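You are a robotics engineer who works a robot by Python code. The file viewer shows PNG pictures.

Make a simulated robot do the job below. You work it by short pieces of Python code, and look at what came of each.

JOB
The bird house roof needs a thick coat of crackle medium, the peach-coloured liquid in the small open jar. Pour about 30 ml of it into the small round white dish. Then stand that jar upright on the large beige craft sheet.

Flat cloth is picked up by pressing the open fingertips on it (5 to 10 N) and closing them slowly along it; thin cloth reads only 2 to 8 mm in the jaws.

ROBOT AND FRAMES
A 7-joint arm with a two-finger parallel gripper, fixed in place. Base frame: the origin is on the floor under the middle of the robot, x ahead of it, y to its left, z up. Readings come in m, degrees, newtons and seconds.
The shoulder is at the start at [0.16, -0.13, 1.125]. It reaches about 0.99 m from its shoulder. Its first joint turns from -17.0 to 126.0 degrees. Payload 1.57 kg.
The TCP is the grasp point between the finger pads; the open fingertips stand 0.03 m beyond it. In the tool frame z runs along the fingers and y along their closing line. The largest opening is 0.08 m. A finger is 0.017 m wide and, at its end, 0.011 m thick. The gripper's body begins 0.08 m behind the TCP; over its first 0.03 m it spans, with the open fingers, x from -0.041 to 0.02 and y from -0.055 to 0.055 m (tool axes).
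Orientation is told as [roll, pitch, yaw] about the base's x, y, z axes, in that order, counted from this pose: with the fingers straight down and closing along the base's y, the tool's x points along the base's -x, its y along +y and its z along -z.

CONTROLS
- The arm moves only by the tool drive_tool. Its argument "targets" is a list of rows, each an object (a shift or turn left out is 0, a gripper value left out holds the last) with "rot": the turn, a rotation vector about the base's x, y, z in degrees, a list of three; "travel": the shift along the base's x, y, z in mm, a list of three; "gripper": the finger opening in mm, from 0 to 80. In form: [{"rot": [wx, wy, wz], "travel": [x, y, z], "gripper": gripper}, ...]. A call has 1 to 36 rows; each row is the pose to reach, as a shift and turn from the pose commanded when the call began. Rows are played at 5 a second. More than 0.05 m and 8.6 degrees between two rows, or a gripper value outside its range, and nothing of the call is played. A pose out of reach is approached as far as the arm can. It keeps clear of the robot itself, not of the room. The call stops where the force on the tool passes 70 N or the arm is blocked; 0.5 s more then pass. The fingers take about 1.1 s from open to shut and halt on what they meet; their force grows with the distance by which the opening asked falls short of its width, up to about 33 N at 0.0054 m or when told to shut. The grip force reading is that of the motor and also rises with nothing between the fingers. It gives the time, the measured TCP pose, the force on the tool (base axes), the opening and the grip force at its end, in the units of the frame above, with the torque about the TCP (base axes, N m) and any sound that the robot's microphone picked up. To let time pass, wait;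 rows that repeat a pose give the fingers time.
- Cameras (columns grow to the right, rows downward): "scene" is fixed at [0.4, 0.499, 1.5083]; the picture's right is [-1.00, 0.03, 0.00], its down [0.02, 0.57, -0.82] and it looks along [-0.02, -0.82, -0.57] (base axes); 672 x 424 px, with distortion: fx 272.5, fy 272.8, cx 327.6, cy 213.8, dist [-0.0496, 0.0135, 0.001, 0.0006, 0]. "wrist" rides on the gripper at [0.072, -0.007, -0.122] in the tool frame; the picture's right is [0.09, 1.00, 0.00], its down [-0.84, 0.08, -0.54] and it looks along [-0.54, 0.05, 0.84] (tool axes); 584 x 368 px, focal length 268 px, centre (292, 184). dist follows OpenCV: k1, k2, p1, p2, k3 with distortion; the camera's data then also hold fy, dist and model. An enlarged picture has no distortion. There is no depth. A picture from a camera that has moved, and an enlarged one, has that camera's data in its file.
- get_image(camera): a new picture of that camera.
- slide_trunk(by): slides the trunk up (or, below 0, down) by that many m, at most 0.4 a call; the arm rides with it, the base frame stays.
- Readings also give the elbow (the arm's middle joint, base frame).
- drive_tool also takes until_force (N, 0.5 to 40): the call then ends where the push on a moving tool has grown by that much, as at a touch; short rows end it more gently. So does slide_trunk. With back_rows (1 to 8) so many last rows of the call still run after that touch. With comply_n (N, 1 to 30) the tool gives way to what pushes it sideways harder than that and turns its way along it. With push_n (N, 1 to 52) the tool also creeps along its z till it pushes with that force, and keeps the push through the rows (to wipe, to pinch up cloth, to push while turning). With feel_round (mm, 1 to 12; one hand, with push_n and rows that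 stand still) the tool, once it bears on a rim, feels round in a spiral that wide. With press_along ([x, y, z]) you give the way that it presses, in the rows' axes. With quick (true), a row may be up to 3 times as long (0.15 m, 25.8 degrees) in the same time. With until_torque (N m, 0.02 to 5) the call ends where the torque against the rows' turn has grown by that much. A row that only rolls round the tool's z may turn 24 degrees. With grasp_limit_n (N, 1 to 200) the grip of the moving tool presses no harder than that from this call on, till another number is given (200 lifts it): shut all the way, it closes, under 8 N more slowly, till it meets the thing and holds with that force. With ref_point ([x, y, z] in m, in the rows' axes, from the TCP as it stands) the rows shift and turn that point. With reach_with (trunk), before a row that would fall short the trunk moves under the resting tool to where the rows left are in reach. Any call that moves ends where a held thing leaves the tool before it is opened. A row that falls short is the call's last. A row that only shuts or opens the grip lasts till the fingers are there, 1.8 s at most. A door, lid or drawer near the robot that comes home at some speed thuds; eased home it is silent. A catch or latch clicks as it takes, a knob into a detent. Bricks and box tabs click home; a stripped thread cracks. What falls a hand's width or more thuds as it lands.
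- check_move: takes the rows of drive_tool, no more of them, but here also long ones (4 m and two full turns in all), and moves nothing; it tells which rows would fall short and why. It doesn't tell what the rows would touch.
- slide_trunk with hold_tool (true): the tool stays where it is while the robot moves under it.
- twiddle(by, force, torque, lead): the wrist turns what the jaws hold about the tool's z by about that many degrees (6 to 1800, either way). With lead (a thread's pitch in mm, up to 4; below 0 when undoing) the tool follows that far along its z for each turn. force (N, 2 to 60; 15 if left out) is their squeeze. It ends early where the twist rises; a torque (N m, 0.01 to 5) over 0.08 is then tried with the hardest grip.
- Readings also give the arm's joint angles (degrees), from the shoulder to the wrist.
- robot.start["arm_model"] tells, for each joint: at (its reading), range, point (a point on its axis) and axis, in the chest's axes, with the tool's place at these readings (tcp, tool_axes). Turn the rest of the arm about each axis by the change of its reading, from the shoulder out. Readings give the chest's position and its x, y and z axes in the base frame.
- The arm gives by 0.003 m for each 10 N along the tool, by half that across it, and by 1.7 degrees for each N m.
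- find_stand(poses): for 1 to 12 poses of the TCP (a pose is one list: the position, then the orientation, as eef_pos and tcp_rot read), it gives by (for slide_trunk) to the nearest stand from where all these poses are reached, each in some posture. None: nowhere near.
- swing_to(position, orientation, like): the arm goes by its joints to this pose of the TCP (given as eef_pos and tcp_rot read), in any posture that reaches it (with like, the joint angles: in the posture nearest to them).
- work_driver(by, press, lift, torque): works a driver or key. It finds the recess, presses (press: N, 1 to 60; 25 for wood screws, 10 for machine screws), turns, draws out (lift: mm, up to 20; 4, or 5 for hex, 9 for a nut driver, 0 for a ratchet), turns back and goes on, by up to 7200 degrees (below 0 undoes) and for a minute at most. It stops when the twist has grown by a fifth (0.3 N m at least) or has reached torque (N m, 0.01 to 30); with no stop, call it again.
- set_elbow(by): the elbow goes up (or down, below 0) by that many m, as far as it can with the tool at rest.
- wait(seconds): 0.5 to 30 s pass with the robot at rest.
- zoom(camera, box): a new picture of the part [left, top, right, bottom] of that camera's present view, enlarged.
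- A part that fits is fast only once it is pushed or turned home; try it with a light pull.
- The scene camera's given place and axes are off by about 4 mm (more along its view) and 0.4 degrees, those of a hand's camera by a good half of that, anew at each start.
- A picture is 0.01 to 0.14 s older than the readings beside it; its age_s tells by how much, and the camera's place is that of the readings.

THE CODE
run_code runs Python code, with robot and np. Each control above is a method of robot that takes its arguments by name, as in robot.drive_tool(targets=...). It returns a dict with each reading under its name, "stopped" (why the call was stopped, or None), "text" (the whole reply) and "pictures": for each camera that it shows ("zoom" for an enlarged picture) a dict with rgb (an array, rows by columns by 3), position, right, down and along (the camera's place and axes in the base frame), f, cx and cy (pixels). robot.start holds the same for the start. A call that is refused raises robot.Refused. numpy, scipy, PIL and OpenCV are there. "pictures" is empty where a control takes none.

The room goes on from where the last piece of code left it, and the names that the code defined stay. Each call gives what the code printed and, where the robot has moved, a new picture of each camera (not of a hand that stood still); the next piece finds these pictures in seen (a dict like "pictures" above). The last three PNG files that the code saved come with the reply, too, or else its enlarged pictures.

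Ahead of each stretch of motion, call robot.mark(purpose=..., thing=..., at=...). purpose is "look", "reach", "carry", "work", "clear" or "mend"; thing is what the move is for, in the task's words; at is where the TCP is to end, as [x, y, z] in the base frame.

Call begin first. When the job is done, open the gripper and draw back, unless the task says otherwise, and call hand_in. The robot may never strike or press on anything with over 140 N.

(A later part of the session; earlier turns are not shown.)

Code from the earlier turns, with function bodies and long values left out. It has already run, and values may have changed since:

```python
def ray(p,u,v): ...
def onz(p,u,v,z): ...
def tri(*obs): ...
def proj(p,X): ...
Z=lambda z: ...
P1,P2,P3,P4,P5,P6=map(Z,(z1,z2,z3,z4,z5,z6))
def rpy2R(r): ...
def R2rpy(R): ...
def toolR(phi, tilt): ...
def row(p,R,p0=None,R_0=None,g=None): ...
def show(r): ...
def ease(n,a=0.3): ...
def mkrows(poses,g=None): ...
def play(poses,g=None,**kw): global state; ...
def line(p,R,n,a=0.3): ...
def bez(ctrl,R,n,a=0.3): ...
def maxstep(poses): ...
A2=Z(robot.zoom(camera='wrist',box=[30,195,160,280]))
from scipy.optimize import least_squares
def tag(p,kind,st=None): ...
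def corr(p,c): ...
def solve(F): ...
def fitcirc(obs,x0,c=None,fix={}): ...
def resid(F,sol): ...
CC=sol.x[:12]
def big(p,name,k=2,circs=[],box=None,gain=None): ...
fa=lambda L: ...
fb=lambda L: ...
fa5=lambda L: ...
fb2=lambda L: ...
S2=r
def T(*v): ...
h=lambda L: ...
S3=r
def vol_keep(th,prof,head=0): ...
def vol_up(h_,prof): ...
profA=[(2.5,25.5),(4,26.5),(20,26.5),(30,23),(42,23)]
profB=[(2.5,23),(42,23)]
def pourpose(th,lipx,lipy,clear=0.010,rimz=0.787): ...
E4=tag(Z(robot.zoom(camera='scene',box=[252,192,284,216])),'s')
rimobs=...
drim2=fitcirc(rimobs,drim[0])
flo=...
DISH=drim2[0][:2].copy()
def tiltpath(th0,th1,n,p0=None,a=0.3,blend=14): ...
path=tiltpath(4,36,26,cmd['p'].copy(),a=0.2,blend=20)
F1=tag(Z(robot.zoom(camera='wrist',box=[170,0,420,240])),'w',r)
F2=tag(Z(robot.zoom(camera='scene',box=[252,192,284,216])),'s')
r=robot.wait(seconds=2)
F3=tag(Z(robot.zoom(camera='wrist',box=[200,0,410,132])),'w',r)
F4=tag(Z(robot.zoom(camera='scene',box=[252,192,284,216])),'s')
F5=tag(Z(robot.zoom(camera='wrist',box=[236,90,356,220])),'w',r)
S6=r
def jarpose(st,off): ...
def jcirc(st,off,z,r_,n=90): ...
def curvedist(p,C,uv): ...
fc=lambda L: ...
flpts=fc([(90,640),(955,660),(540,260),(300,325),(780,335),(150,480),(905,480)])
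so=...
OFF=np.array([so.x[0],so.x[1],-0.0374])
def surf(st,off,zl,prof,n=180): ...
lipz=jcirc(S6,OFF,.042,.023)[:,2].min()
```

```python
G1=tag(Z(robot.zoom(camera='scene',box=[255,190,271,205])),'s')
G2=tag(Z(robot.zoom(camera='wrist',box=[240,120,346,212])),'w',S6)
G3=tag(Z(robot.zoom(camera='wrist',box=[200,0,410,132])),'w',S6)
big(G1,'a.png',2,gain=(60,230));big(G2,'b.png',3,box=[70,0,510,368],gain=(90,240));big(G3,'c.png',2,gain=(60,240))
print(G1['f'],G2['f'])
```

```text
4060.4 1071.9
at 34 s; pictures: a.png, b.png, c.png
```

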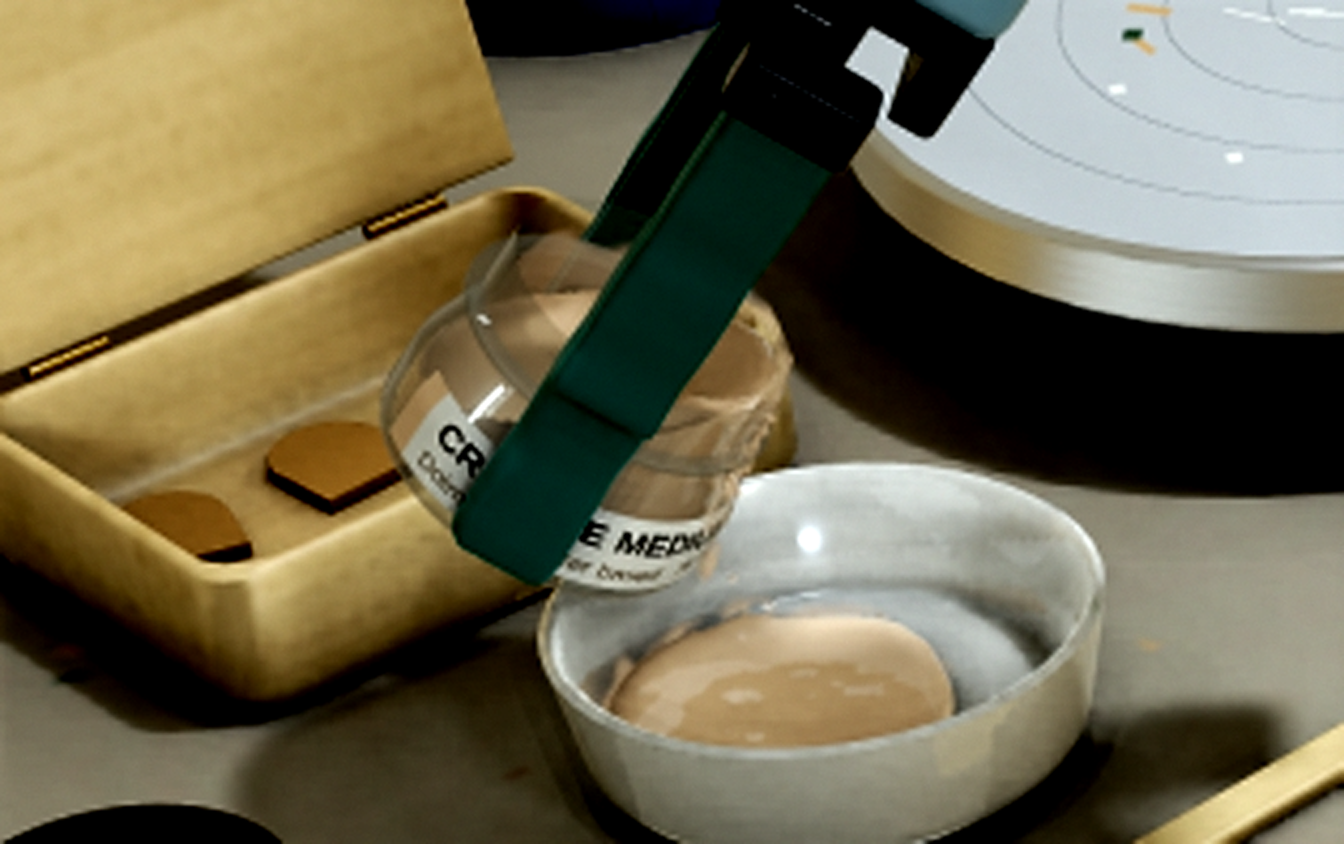

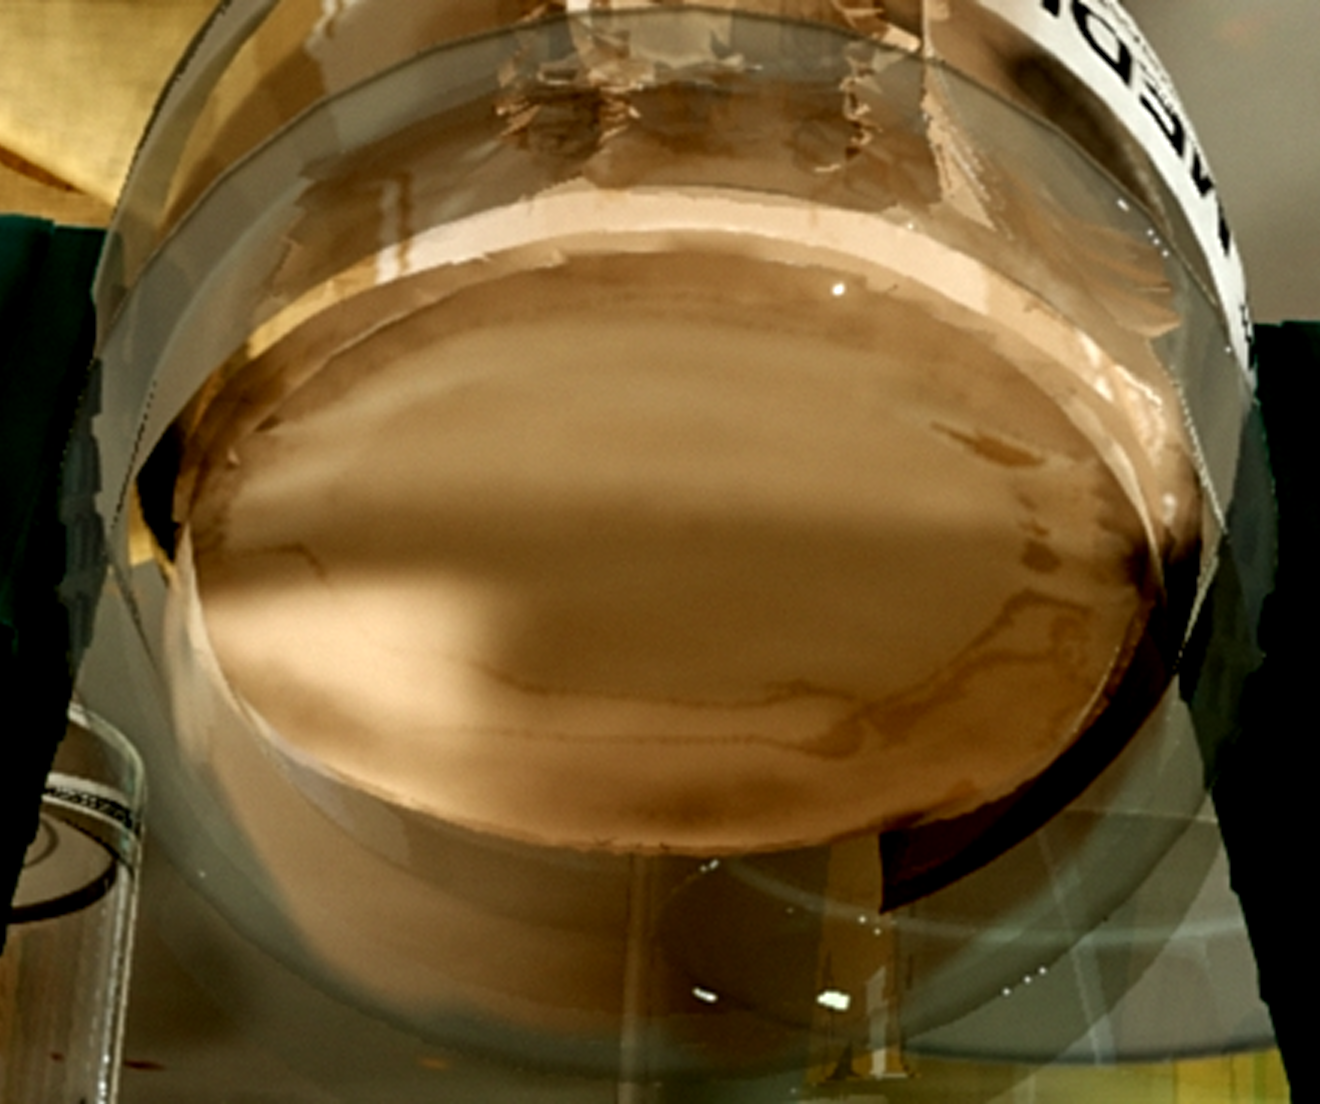

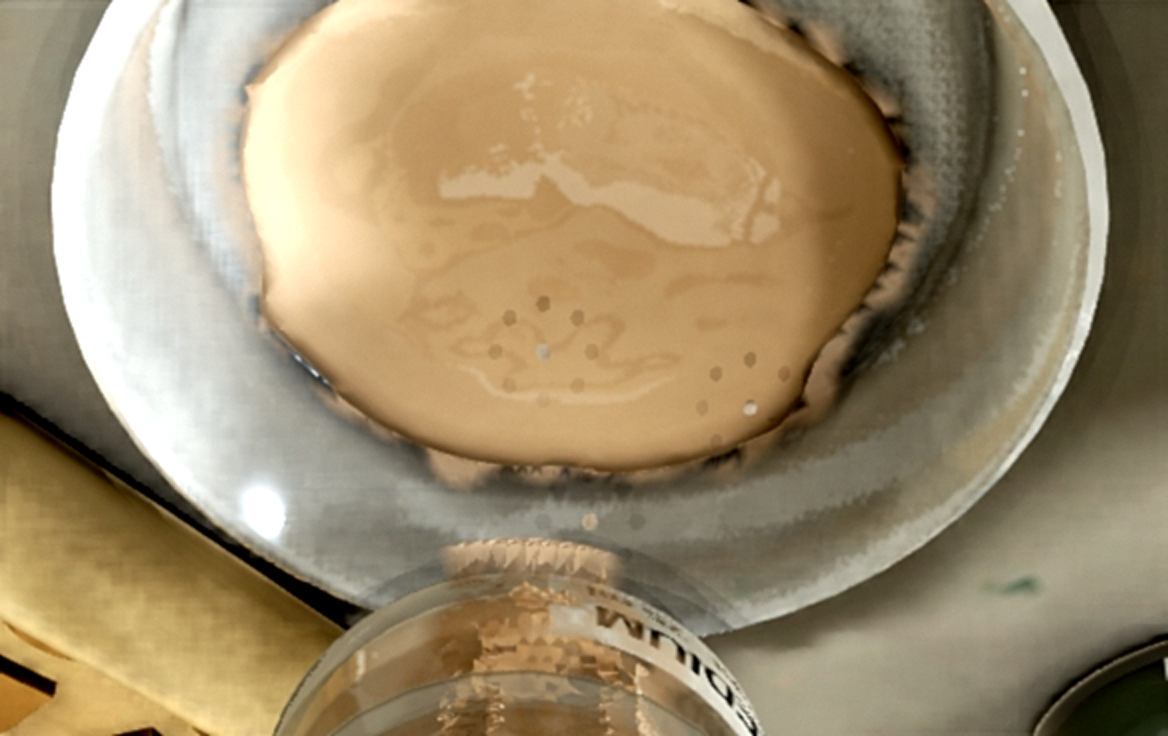

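```python
fg=lambda L:[(70+x/3-.33,y/3-.33) for x,y in L]
wout=fg([(660,855),(450,830),(300,770),(215,660),(190,560),(230,440),(400,290),(680,232),(950,300),(1100,450),(1160,590),(1130,650),(1050,765),(880,830)])
sout=[(100+x/4-.375,y/4-.375) for x,y in [(145,335),(190,280),(250,240),(370,198),(480,192),(790,258),(850,305)]]
o,Rj=jarpose(S6,OFF)
for dz in (-0.001,0.001,0.003,0.005):
    print('dz',dz)
    for nm,p,L in(('w',G2,wout),('s',F4,sout)):
        out=[]
        for u,v in L:
            X=Rj.T@(onz(corr(p,CC),u,v,lipz+dz)-o)*1000
            out.append((round(float(np.hypot(X[0],X[1])),1),round(float(X[2]),1),int(np.degrees(np.arctan2(X[1],X[0])))))
        print(nm,out)
pw=h([(245,150),(265,320),(380,430),(600,468),(780,425),(900,190),(860,80),(740,3),(335,3)])
ps=h([(612,705),(660,645),(740,616),(860,615),(930,645),(953,700)])
for z_ in (0.765,0.767,0.769,0.771):
    print(z_,fitcirc([(G3,pw)],[.68,-.66,z_,.028],fix={2:z_}),fitcirc([(G1,ps)],[.68,-.66,z_,.028],fix={2:z_}))
print(fitcirc([(G3,pw),(G1,ps)],[.68,-.66,.768,.028]))
print('rim check',fitcirc([(G3,h([(52,200),(1108,210),(98,3),(1050,3),(150,470),(300,595),(900,565),(1030,430),(740,630)]))],drim2[0],fix={2:.7863}))
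```

```text
dz -0.001
w [(37.2, -3.2, 4), (37.0, -2.3, -15), (34.5, 2.5, -32), (28.1, 11.4, -52), (24.0, 18.7, -73), (20.8, 26.6, -100), (20.3, 35.4, -141), (21.0, 39.3, -175), (20.5, 37.2, 152), (20.1, 30.2, 115), (24.2, 22.0, 83), (25.6, 17.7, 70), (31.7, 8.2, 46), (35.0, 1.0, 26)]
s [(24.4, 6.2, -6), (25.5, 7.3, -27), (26.8, 9.5, -42), (28.0, 14.6, -63), (26.2, 20.0, -78), (22.1, 36.5, -141), (23.0, 40.2, -165)]
dz 0.001
w [(33.9, 1.7, 4), (33.9, 2.6, -16), (31.8, 7.2, -34), (26.2, 15.9, -56), (23.0, 22.9, -78), (20.9, 30.6, -106), (21.5, 39.1, -144), (22.5, 42.8, -175), (21.7, 40.9, 155), (20.3, 34.1, 120), (23.0, 26.1, 88), (24.0, 22.0, 75), (29.1, 12.7, 49), (31.9, 5.7, 27)]
s [(24.7, 8.4, 1), (24.5, 9.5, -19), (24.9, 11.7, -36), (25.1, 16.8, -58), (22.9, 22.1, -75), (19.6, 38.6, -148), (21.9, 42.3, -173)]
dz 0.003
w [(30.7, 6.5, 4), (30.8, 7.4, -18), (29.2, 11.9, -37), (24.5, 20.3, -61), (22.2, 27.1, -84), (21.2, 34.6, -111), (22.8, 42.8, -146), (24.0, 46.4, -174), (22.9, 44.5, 158), (20.7, 37.9, 126), (22.1, 30.2, 94), (22.5, 26.2, 80), (26.7, 17.2, 52), (28.9, 10.5, 29)]
s [(25.4, 10.6, 9), (23.9, 11.7, -11), (23.3, 13.9, -28), (22.4, 19.0, -53), (19.7, 24.3, -71), (17.6, 40.7, -157), (21.2, 44.4, 177)]
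dz 0.005
w [(27.4, 11.4, 4), (27.8, 12.2, -19), (26.6, 16.6, -40), (22.9, 24.7, -66), (21.6, 31.3, -90), (21.7, 38.5, -117), (24.1, 46.5, -149), (25.6, 50.0, -174), (24.2, 48.1, 160), (21.2, 41.8, 131), (21.5, 34.3, 100), (21.3, 30.4, 86), (24.3, 21.7, 56), (25.8, 15.2, 31)]
s [(26.5, 12.8, 16), (23.9, 13.9, -2), (22.2, 16.1, -20), (20.0, 21.2, -46), (16.5, 26.5, -66), (16.0, 42.8, -167), (21.2, 46.5, 167)]
0.765 (array([ 0.686 , -0.6623,  0.765 ,  0.0339]), 5.63) (array([ 0.6838, -0.6653,  0.765 ,  0.029 ]), 1.22)
0.767 (array([ 0.6842, -0.6624,  0.767 ,  0.0334]), 5.63) (array([ 0.683 , -0.6622,  0.767 ,  0.0289]), 1.22)
0.769 (array([ 0.6824, -0.6625,  0.769 ,  0.0329]), 5.63) (array([ 0.6822, -0.659 ,  0.769 ,  0.0288]), 1.22)
0.771 (array([ 0.6807, -0.6627,  0.771 ,  0.0324]), 5.63) (array([ 0.6815, -0.6559,  0.771 ,  0.0287]), 1.22)
(array([ 0.687 , -0.6622,  0.7631,  0.0339]), 6.44)
rim check (array([ 0.6766, -0.662 ,  0.7863,  0.0484]), 2.62)
at 34 s; pictures: none, as the robot has not moved
```

```python
profC=[(2.5,25),(4,26),(16,26),(23,23.3),(28,22.5),(42,22.5)]
for nm,pr in (('A',profA),('B',profB),('C',profC)):
  for hd in (1,2.5):
    V0=vol_up(35.7,pr);print(nm,hd,'V0',round(V0,1),[(th,round(float(V0-vol_keep(th,pr,hd)),1)) for th in (36,42,44,46,48,50,52,55)])
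Wt=[]
for i in range(2):
    r=robot.wait(seconds=4);Wt.append(r['mean force']);print(r['time'],r['mean force'],r['wrist_torque'])
print(r['text'])
H1=tag(Z(robot.zoom(camera='wrist',box=[200,0,410,132])),'w',r)
H2=tag(Z(robot.zoom(camera='scene',box=[252,192,284,216])),'s')
```

```text
A 1 V0 67.2 [(36, 18.0), (42, 26.1), (44, 28.9), (46, 31.5), (48, 34.0), (50, 36.4), (52, 38.7), (55, 41.9)]
A 2.5 V0 67.2 [(36, 14.5), (42, 22.4), (44, 25.1), (46, 27.9), (48, 30.5), (50, 33.0), (52, 35.3), (55, 38.7)]
B 1 V0 55.2 [(36, 15.3), (42, 21.7), (44, 24.1), (46, 26.3), (48, 28.5), (50, 30.7), (52, 32.7), (55, 35.5)]
B 2.5 V0 55.2 [(36, 12.3), (42, 18.4), (44, 20.7), (46, 23.1), (48, 25.3), (50, 27.5), (52, 29.6), (55, 32.6)]
C 1 V0 62.4 [(36, 15.6), (42, 23.1), (44, 25.7), (46, 28.3), (48, 30.7), (50, 33.0), (52, 35.2), (55, 38.3)]
C 2.5 V0 62.4 [(36, 12.4), (42, 19.6), (44, 22.2), (46, 24.8), (48, 27.3), (50, 29.7), (52, 32.0), (55, 35.2)]
41.2 [0.08, 0.0, -0.98] [-0.02, 0.02, 0.02]
45.2 [0.02, 0.01, -0.87] [0.0, -0.01, -0.01]
time: 45.2
eef_pos: [0.6959, -0.6605, 0.8437]
tcp_rot: [0.0, -35.9, -0.1]
contact_force: [-0.7, 0.2, -1.7]
mean force: [0.02, 0.01, -0.87]
wrist_torque: [0.0, -0.01, -0.01]
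opening: 0.054
grasp_force: 19.2
joint angles: [66.8, 69.6, 27.1, 68.3, 12.9, 25.9, -71.6]
elbow: [0.329, -0.4811, 1.2318]
trunk travel left (down, up): [-0.7, 0.09]
chest position: [0.1609, -0.0001, 1.1242]
chest axes: [[1.0, 0.0, -0.0005], [0.0, 1.0, 0.0006], [0.0005, -0.0006, 1.0]]
at 45 s; pictures: scene, wrist, 072_zoom.png, 073_zoom.png
```

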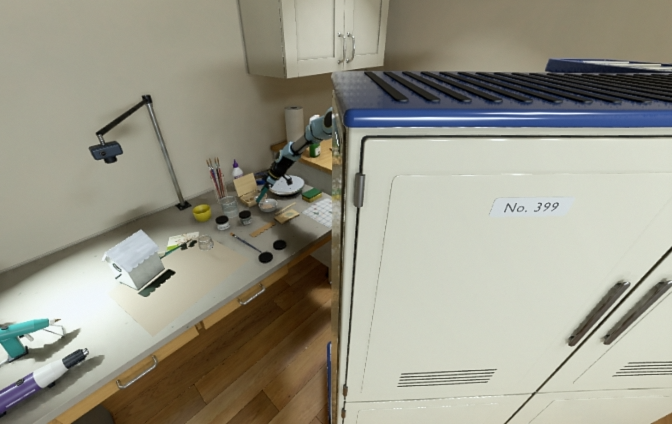

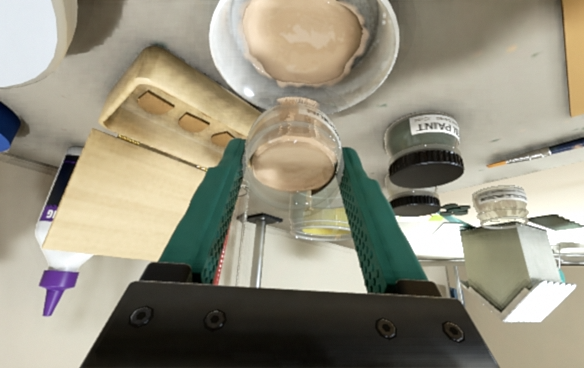

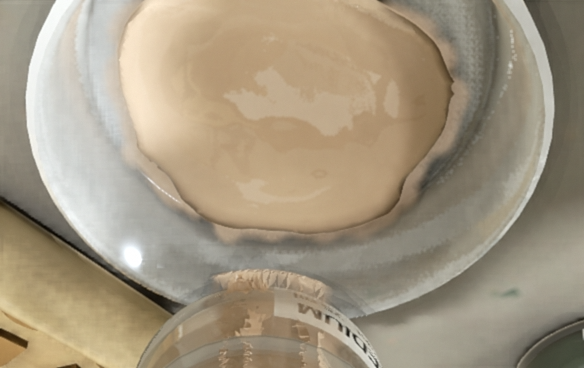

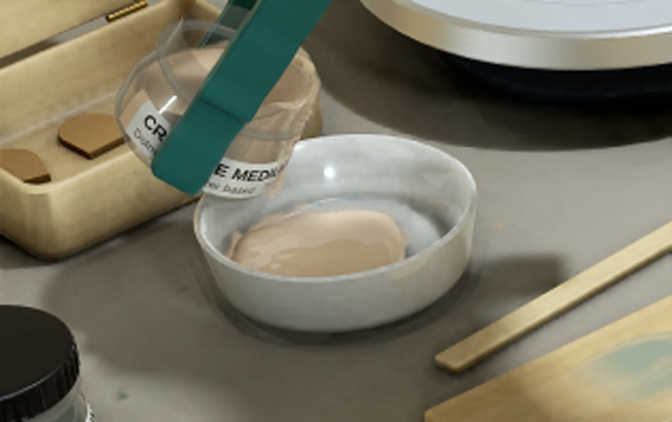

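```python
def tilt2(th0,th1,s0,s1,n,a=0.3,c0=0.009,c1=0.009):
    return [pourpose(th0+(th1-th0)*u,DISH[0]-(s0+(s1-s0)*u),DISH[1],clear=c0+(c1-c0)*u) for u in ease(n,a)]
path=tilt2(36,48,0.002,0.012,12)
robot.mark(purpose='work',thing='pour crackle medium into the small round white dish',at=path[-1][0].tolist())
r=play(path)
I0=r['pictures']['wrist']
I1=tag(Z(robot.zoom(camera='scene',box=[252,192,284,216])),'s')
r=robot.wait(seconds=6);show(r);S7=r
I2=tag(Z(robot.zoom(camera='wrist',box=[190,0,420,145])),'w',r)
I3=tag(Z(robot.zoom(camera='scene',box=[252,192,284,216])),'s')
big(I1,'a.png',2);big(I2,'b.png',2);big(I3,'c.png',2)
```

```text
{'stopped': None, 'time': 47.9, 'eef_pos': [0.6834, -0.6618, 0.8438], 'tcp_rot': [0.0, -48.2, -0.1], 'contact_force': [0.0, -0.5, -0.9], 'wrist_torque': [0.01, 0.0, 0.0], 'opening': 0.0539, 'grasp_force': 18.5, 'joint angles': [79.7, 75.6, 43.1, 74.8, 13.5, 17.7, -85.4]}
{"joints allow a turn about the tool's z of": [290.0, -140.0]}
Traceback (most recent call last):
  File "code29", line 6, in <module>
    I0=r['pictures']['wrist']
       ~~~~~~~~~~~~~^^^^^^^^^
KeyError: 'wrist'
at 48 s; pictures: scene, wrist
```

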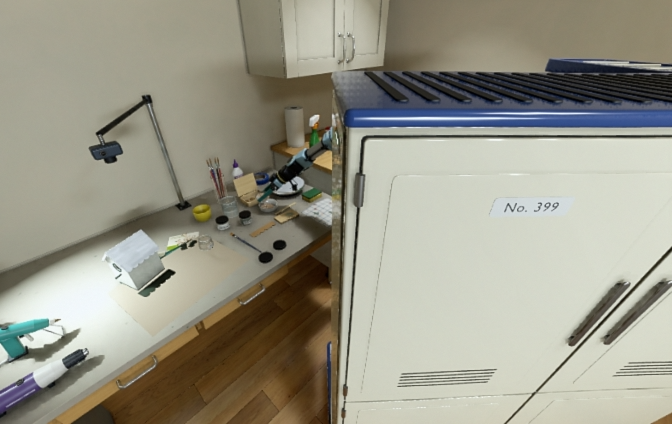

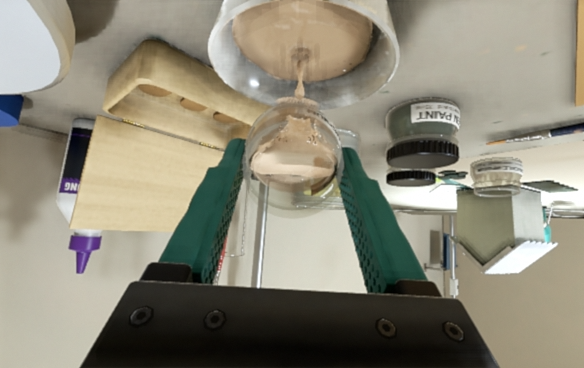

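```python
r=robot.wait(seconds=4);show(r);S7=r
I2=tag(Z(robot.zoom(camera='wrist',box=[190,0,420,145])),'w',r)
I3=tag(Z(robot.zoom(camera='scene',box=[252,192,284,216])),'s')
I4=tag(Z(robot.zoom(camera='wrist',box=[236,90,356,220])),'w',r)
big(I2,'a.png',2);big(I3,'b.png',2);big(I4,'c.png',3,box=[110,0,480,368])
```

```text
{'stopped': None, 'time': 55.0, 'eef_pos': [0.6833, -0.6619, 0.844], 'tcp_rot': [0.0, -48.2, -0.1], 'contact_force': [0.7, 0.2, -1.1], 'wrist_torque': [0.01, 0.03, -0.01], 'opening': 0.054, 'grasp_force': 18.6, 'joint angles': [79.7, 75.5, 43.1, 74.8, 13.5, 17.7, -85.4]}
{'mean force': [-0.03, -0.11, -0.59]}
at 56 s; pictures: scene, wrist, a.png, b.png, c.png
```

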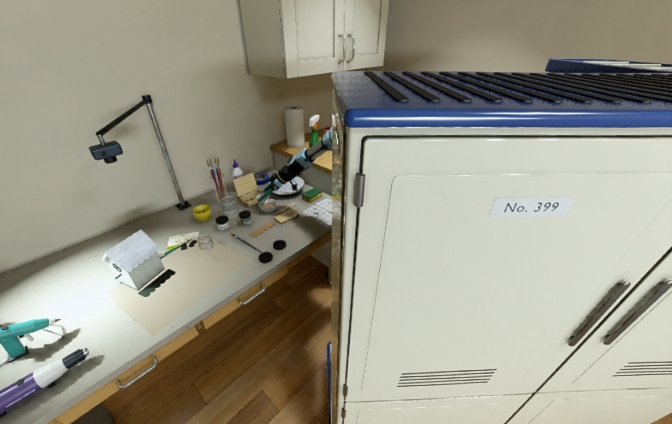

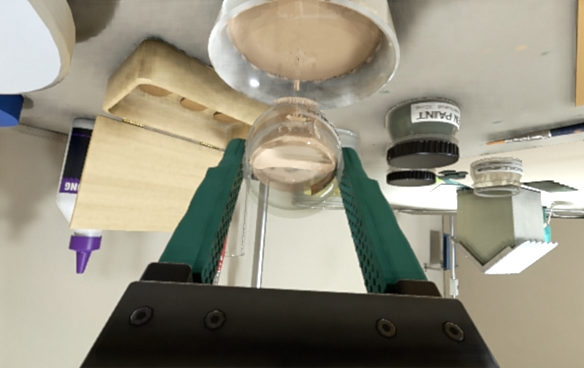

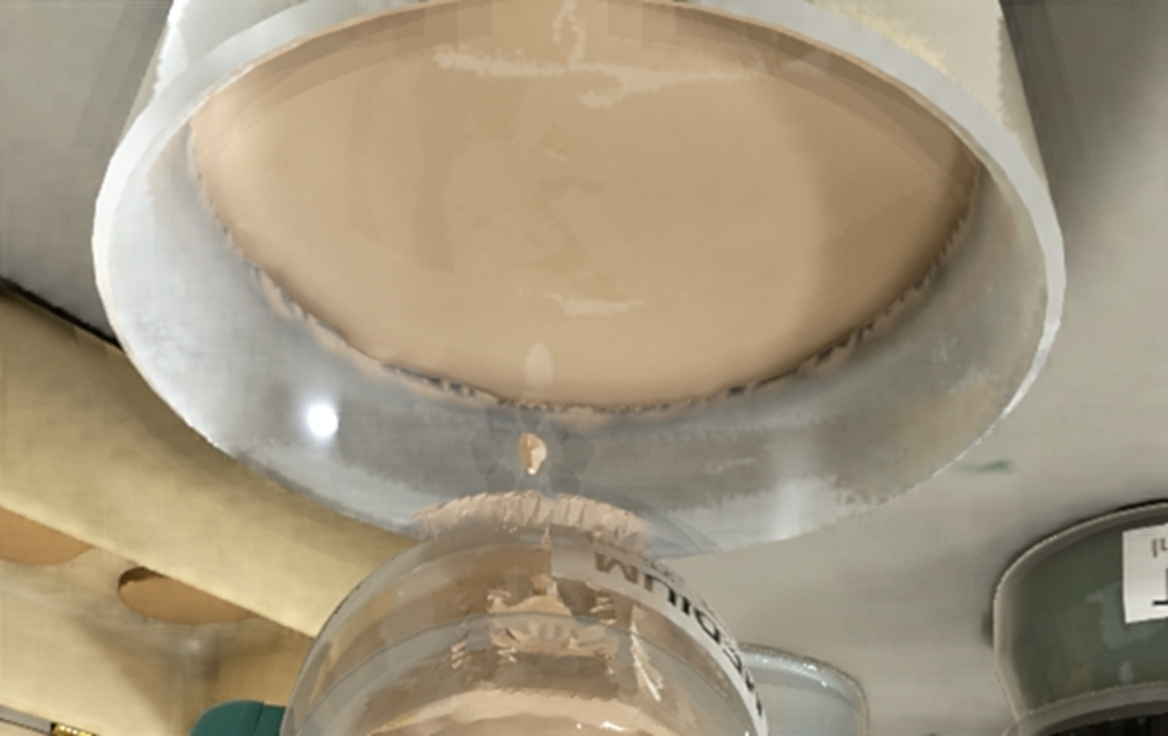

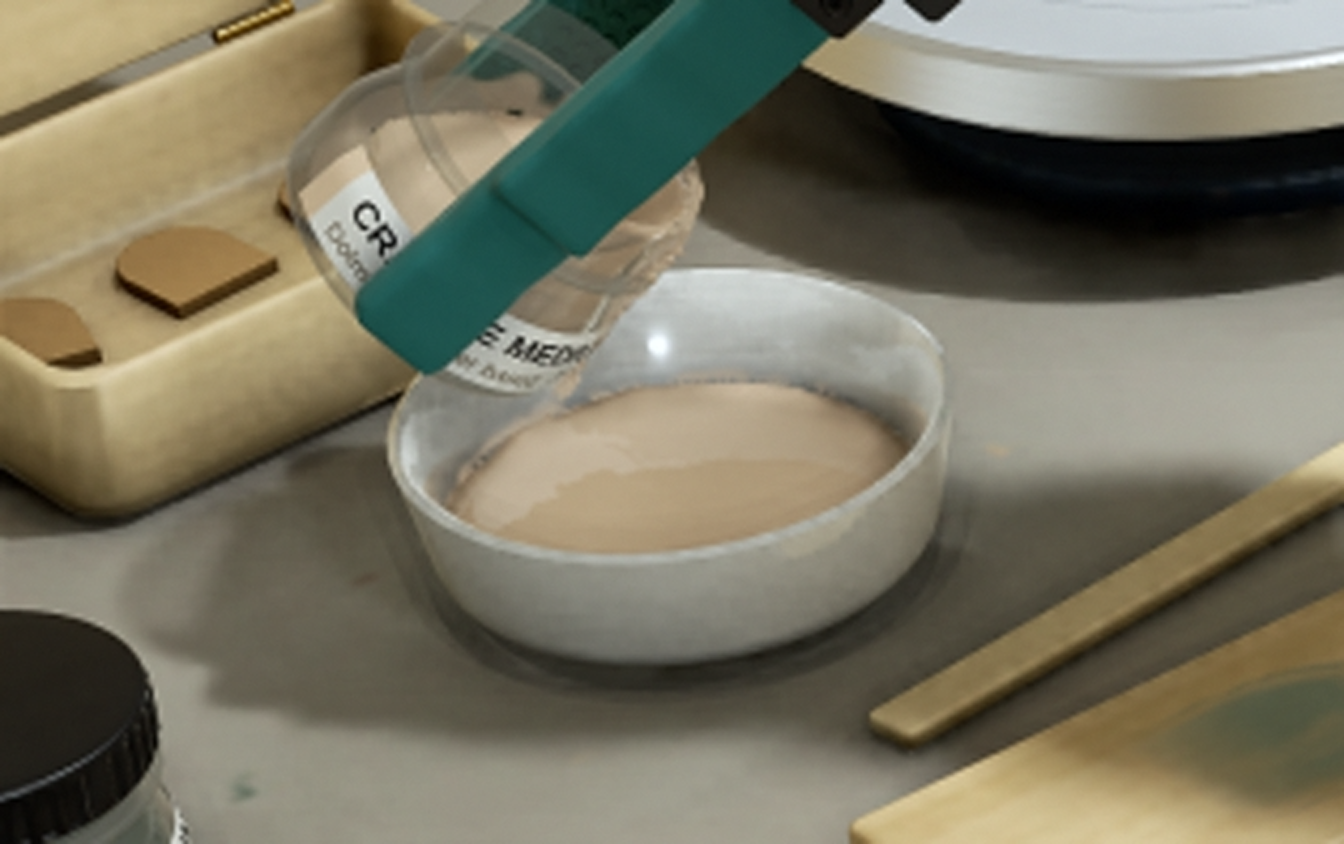

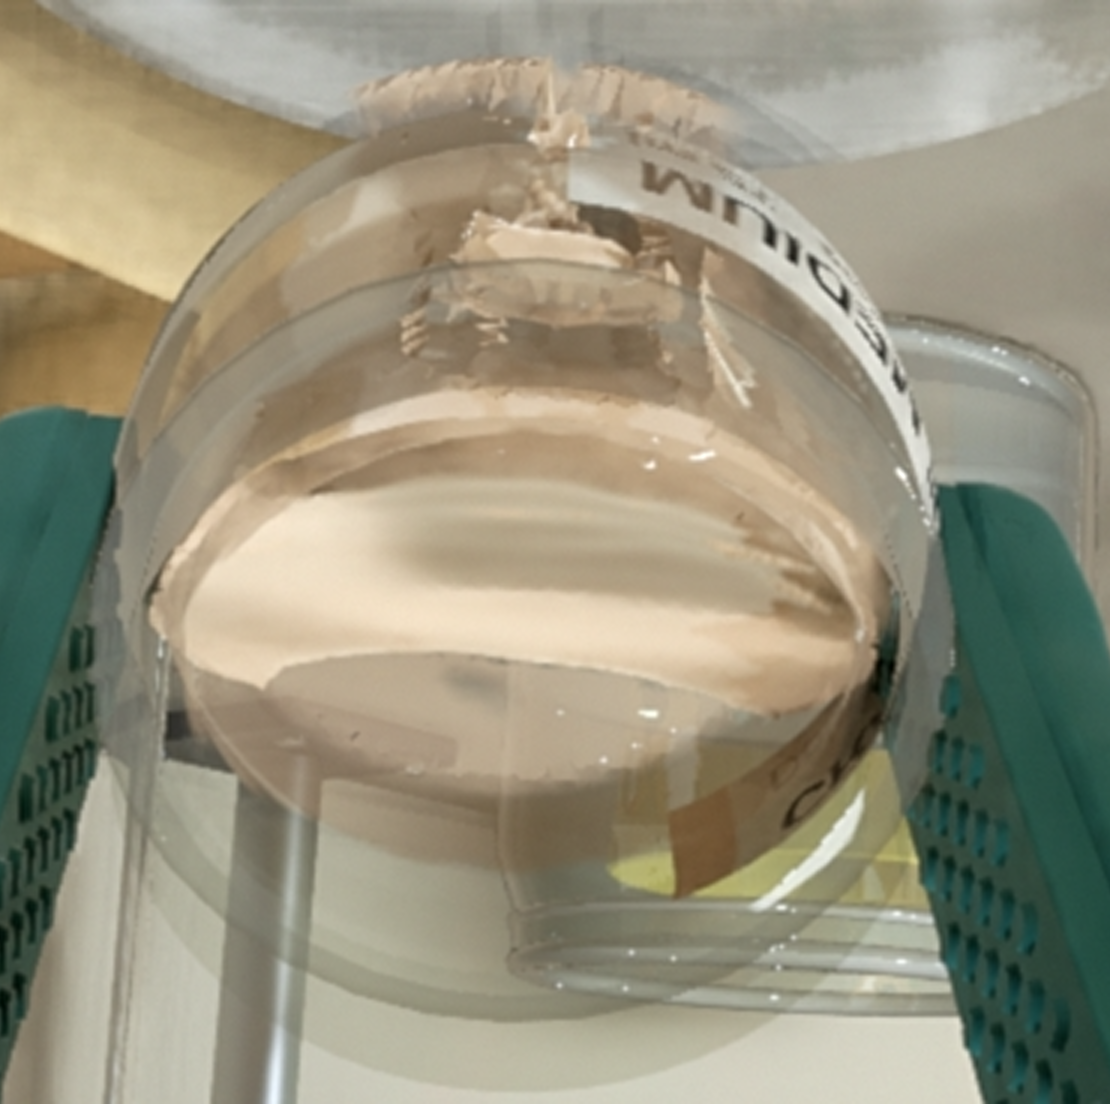

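```python
rw=h([(92,240),(1067,270),(112,150),(200,60),(1020,150),(930,60),(130,360),(220,450),(350,515),(760,545),(880,503),(1005,412),(1050,350)])
rs=h([(387,445),(956,390),(720,268),(630,567),(860,287),(930,330),(450,530),(800,535),(910,470)])
Rw=fitcirc([(I2,rw)],drim2[0],fix={3:.0473});Rs=fitcirc([(I3,rs)],drim2[0],fix={2:.7863});print('rim w',Rw,'rim s',Rs)
lw=h([(190,130),(205,195),(250,262),(320,330),(420,380),(520,402),(600,410),(700,400),(800,368),(880,320),(940,255),(975,190)])
ls=h([(455,495),(480,452),(540,418),(620,392),(700,380),(780,385),(860,408),(905,440)])
a=fitcirc([(I2,lw)],[*Rw[0][:2],.77,.04],fix={0:Rw[0][0],1:Rw[0][1]});print('liq w',a,'below rim',Rw[0][2]-a[0][2])
b=fitcirc([(I3,ls)],[*Rs[0][:2],.77,.04],fix={0:Rs[0][0],1:Rs[0][1]});print('liq s',b,'below rim',Rs[0][2]-b[0][2])
for rr_ in (.039,.040,.041,.042):
    a=fitcirc([(I2,lw)],[*Rw[0][:2],.77,.04],fix={0:Rw[0][0],1:Rw[0][1],3:rr_});b=fitcirc([(I3,ls)],[*Rs[0][:2],.77,.04],fix={0:Rs[0][0],1:Rs[0][1],3:rr_})
    print(rr_,round(Rw[0][2]-a[0][2],4),a[1],round(Rs[0][2]-b[0][2],4),b[1])
# the empty dish's floor edge, same method
for nm,(p,rimp),(p2,fp) in zip(('scene','wristA2','wristE3'),rimobs,flo):
    Rr=fitcirc([(p,rimp)],drim2[0],fix={3:.0473} if nm!='scene' else {2:.7863})
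    f_=fitcirc([(p2,fp)],[*Rr[0][:2],.765,.038],fix={0:Rr[0][0],1:Rr[0][1]});print(nm,Rr,f_,Rr[0][2]-f_[0][2])
J1=tag(Z(robot.zoom(camera='wrist',box=[190,0,420,145])),'w',S7)
big(J1,'a.png',2,gain=(80,230));big(E4,'b.png',3,box=[180,120,500,350],gain=(80,230));big(I3,'c.png',3,box=[180,120,500,350],gain=(80,230))
```

```text
rim w (array([ 0.6736, -0.6611,  0.7885,  0.0473]), 1.0) rim s (array([ 0.6731, -0.6609,  0.7863,  0.0472]), 0.57)
liq w (array([ 0.6736, -0.6611,  0.7706,  0.04  ]), 0.83) below rim 0.017894174948807517
liq s (array([ 0.6731, -0.6609,  0.7684,  0.0397]), 1.69) below rim 0.017901344339985137
0.039 0.0169 2.23 0.0173 1.79
0.04 0.0179 0.83 0.0182 1.71
0.041 0.0189 2.04 0.0191 1.98
0.042 0.0198 3.66 0.0199 2.4
scene (array([ 0.6729, -0.661 ,  0.7863,  0.0472]), 0.43) (array([ 0.6729, -0.661 ,  0.7669,  0.0359]), 2.96) 0.019437568958484697
wristA2 (array([ 0.6749, -0.662 ,  0.785 ,  0.0473]), 0.29) (array([ 0.6749, -0.662 ,  0.7648,  0.0377]), 2.24) 0.020219772270678393
wristE3 (array([ 0.6741, -0.6607,  0.7869,  0.0473]), 0.28) (array([ 0.6741, -0.6607,  0.7707,  0.0387]), 3.21) 0.016221541766788805
at 58 s; pictures: a.png, b.png, c.png
```

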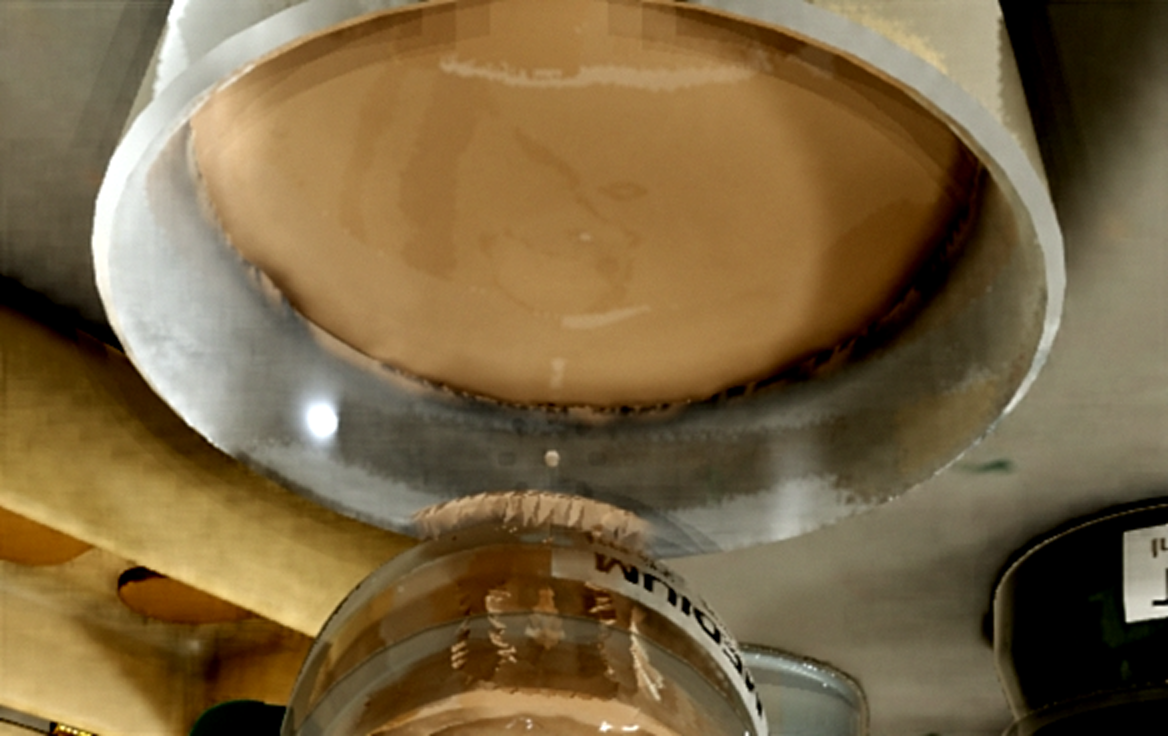

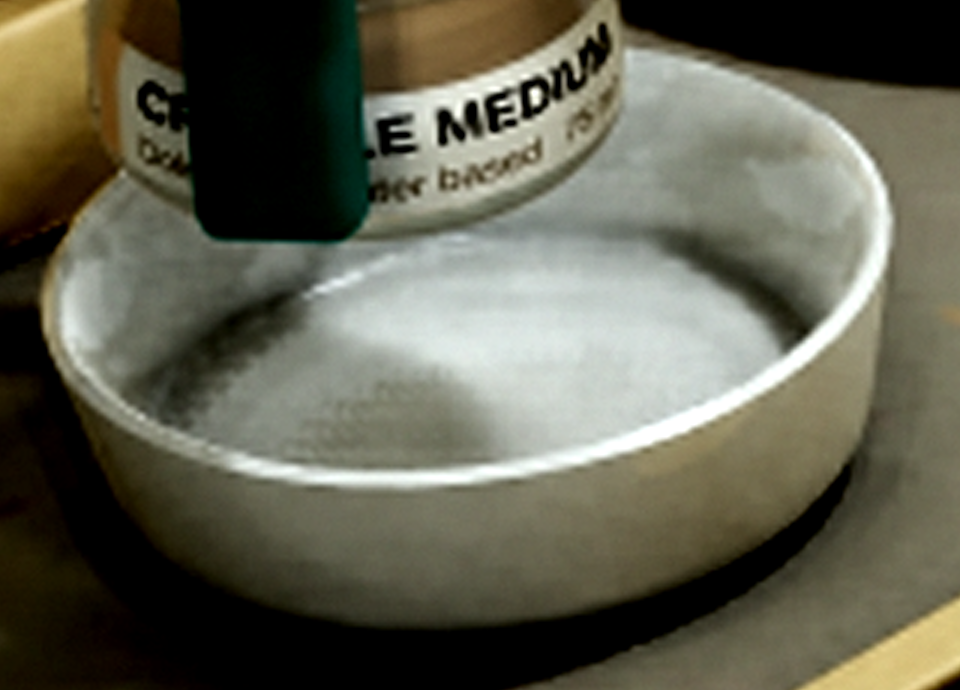

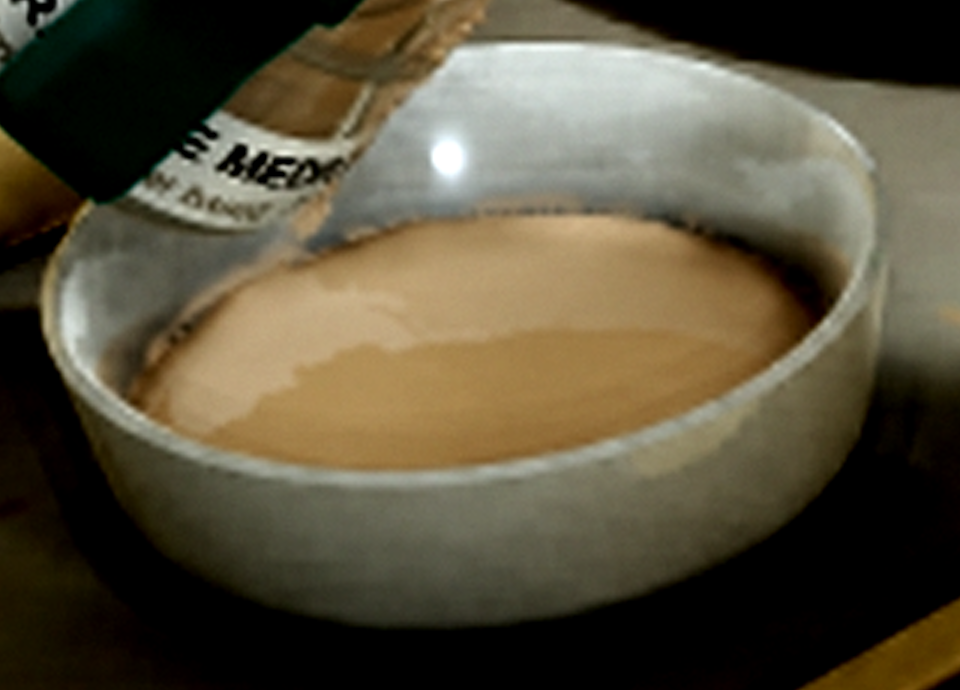

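```python
f3=lambda L:[(180+x/3-.33,120+y/3-.33) for x,y in L]
mir=f3([(340,350),(410,348),(480,340),(560,330),(640,330),(720,338),(290,378),(230,420)])
m=fitcirc([(I3,mir)],[*Rs[0][:2],.75,.046],fix={0:Rs[0][0],1:Rs[0][1],3:.0462});print(m,'liq below rim',(Rs[0][2]-m[0][2])/2)
for q in mir:
    m=fitcirc([(I3,[q])],[*Rs[0][:2],.75,.046],fix={0:Rs[0][0],1:Rs[0][1],3:.0462});zl=(Rs[0][2]+m[0][2])/2
    print(round(Rs[0][2]-zl,4),np.round((onz(corr(I3,CC),*q,zl)[:2]-Rs[0][:2])*1000))
for p,L in((J1,[(450,68),(520,78),(600,76),(680,78),(750,74)]),(I2,[(445,58),(520,66),(600,70),(680,74),(750,76)])):
  for q in h(L):
    m=fitcirc([(p,[q])],[*Rw[0][:2],.75,.046],fix={0:Rw[0][0],1:Rw[0][1],3:.0458});zl=(Rw[0][2]+m[0][2])/2
    print('w',round(Rw[0][2]-zl,4),np.round((onz(corr(p,CC),*q,zl)[:2]-Rw[0][:2])*1000))
# highlight on the floor's fillet, as (r, depth) along each ray
for p,cen,L in((P5,[.6729,-.661,.7863],fa5([(340,352),(430,310),(520,282)])),(A2,[.6749,-.662,.785],fb2([(315,357),(390,398),(470,430),(520,443)]))):
    for q in L:
        print([round(float(np.linalg.norm(onz(corr(p,CC),*q,cen[2]-d)[:2]-cen[:2])*1000),1) for d in(.020,.021,.022,.023,.024)])
big(F1,'a.png',4,box=[150,0,460,190],gain=(60,230))
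big(F2,'b.png',4,box=[180,120,500,350],gain=(60,230))
```

```text
(array([ 0.6731, -0.6609,  0.7482,  0.0462]), 2.21) liq below rim 0.01906563464715333
0.0181 [ 18. -10.]
0.0192 [ 11. -12.]
0.0196 [  3. -14.]
0.0194 [ -6. -15.]
0.0193 [-15. -15.]
0.019 [-24. -12.]
0.0186 [23. -5.]
0.0194 [29.  2.]
w 0.0347 [  3. -15.]
w 0.0357 [ 5. -7.]
w 0.0367 [4. 2.]
w 0.0361 [ 3. 10.]
w 0.0349 [-0. 17.]
w 0.0353 [  2. -16.]
w 0.0367 [ 4. -7.]
w 0.0372 [4. 1.]
w 0.0364 [ 2. 10.]
w 0.0348 [-0. 17.]
[35.0, 36.3, 37.7, 39.1, 40.5]
[35.9, 37.5, 39.1, 40.7, 42.3]
[37.5, 39.1, 40.8, 42.5, 44.1]
[38.2, 39.6, 41.1, 42.5, 43.9]
[36.4, 37.9, 39.4, 40.9, 42.4]
[35.9, 37.3, 38.8, 40.2, 41.7]
[35.9, 37.2, 38.6, 39.9, 41.3]
at 58 s; pictures: a.png, b.png
```

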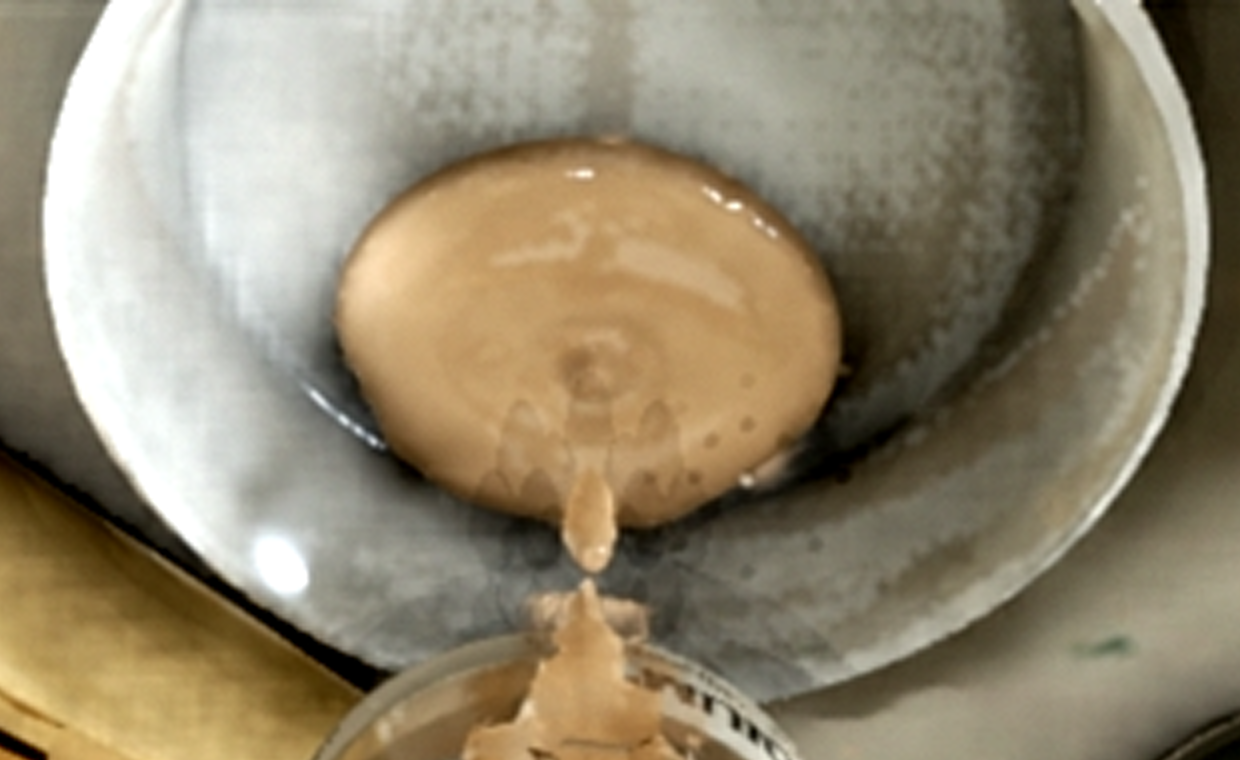

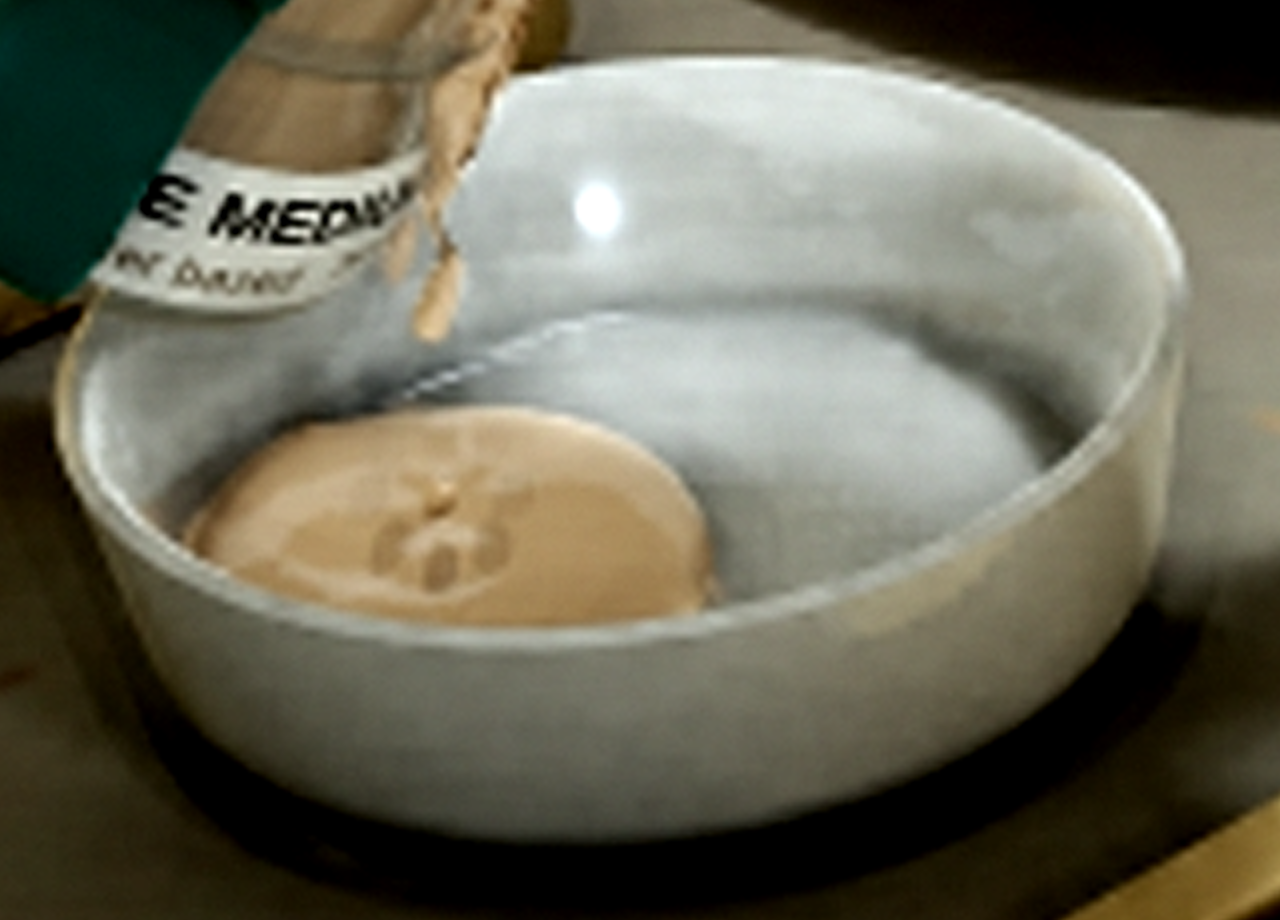

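```python
K1=tag(Z(robot.zoom(camera='wrist',box=[375,88,475,178])),'w',S7)
K2=tag(Z(robot.zoom(camera='wrist',box=[460,148,535,200])),'w',S7)
K3=tag(Z(robot.zoom(camera='wrist',box=[240,120,346,212])),'w',S7)
big(K1,'a.png',2,gain=(20,220));big(K2,'b.png',2,gain=(90,255));big(K3,'c.png',3,box=[70,0,510,368],gain=(90,250))
```

```text
at 61 s; pictures: a.png, b.png, c.png
```

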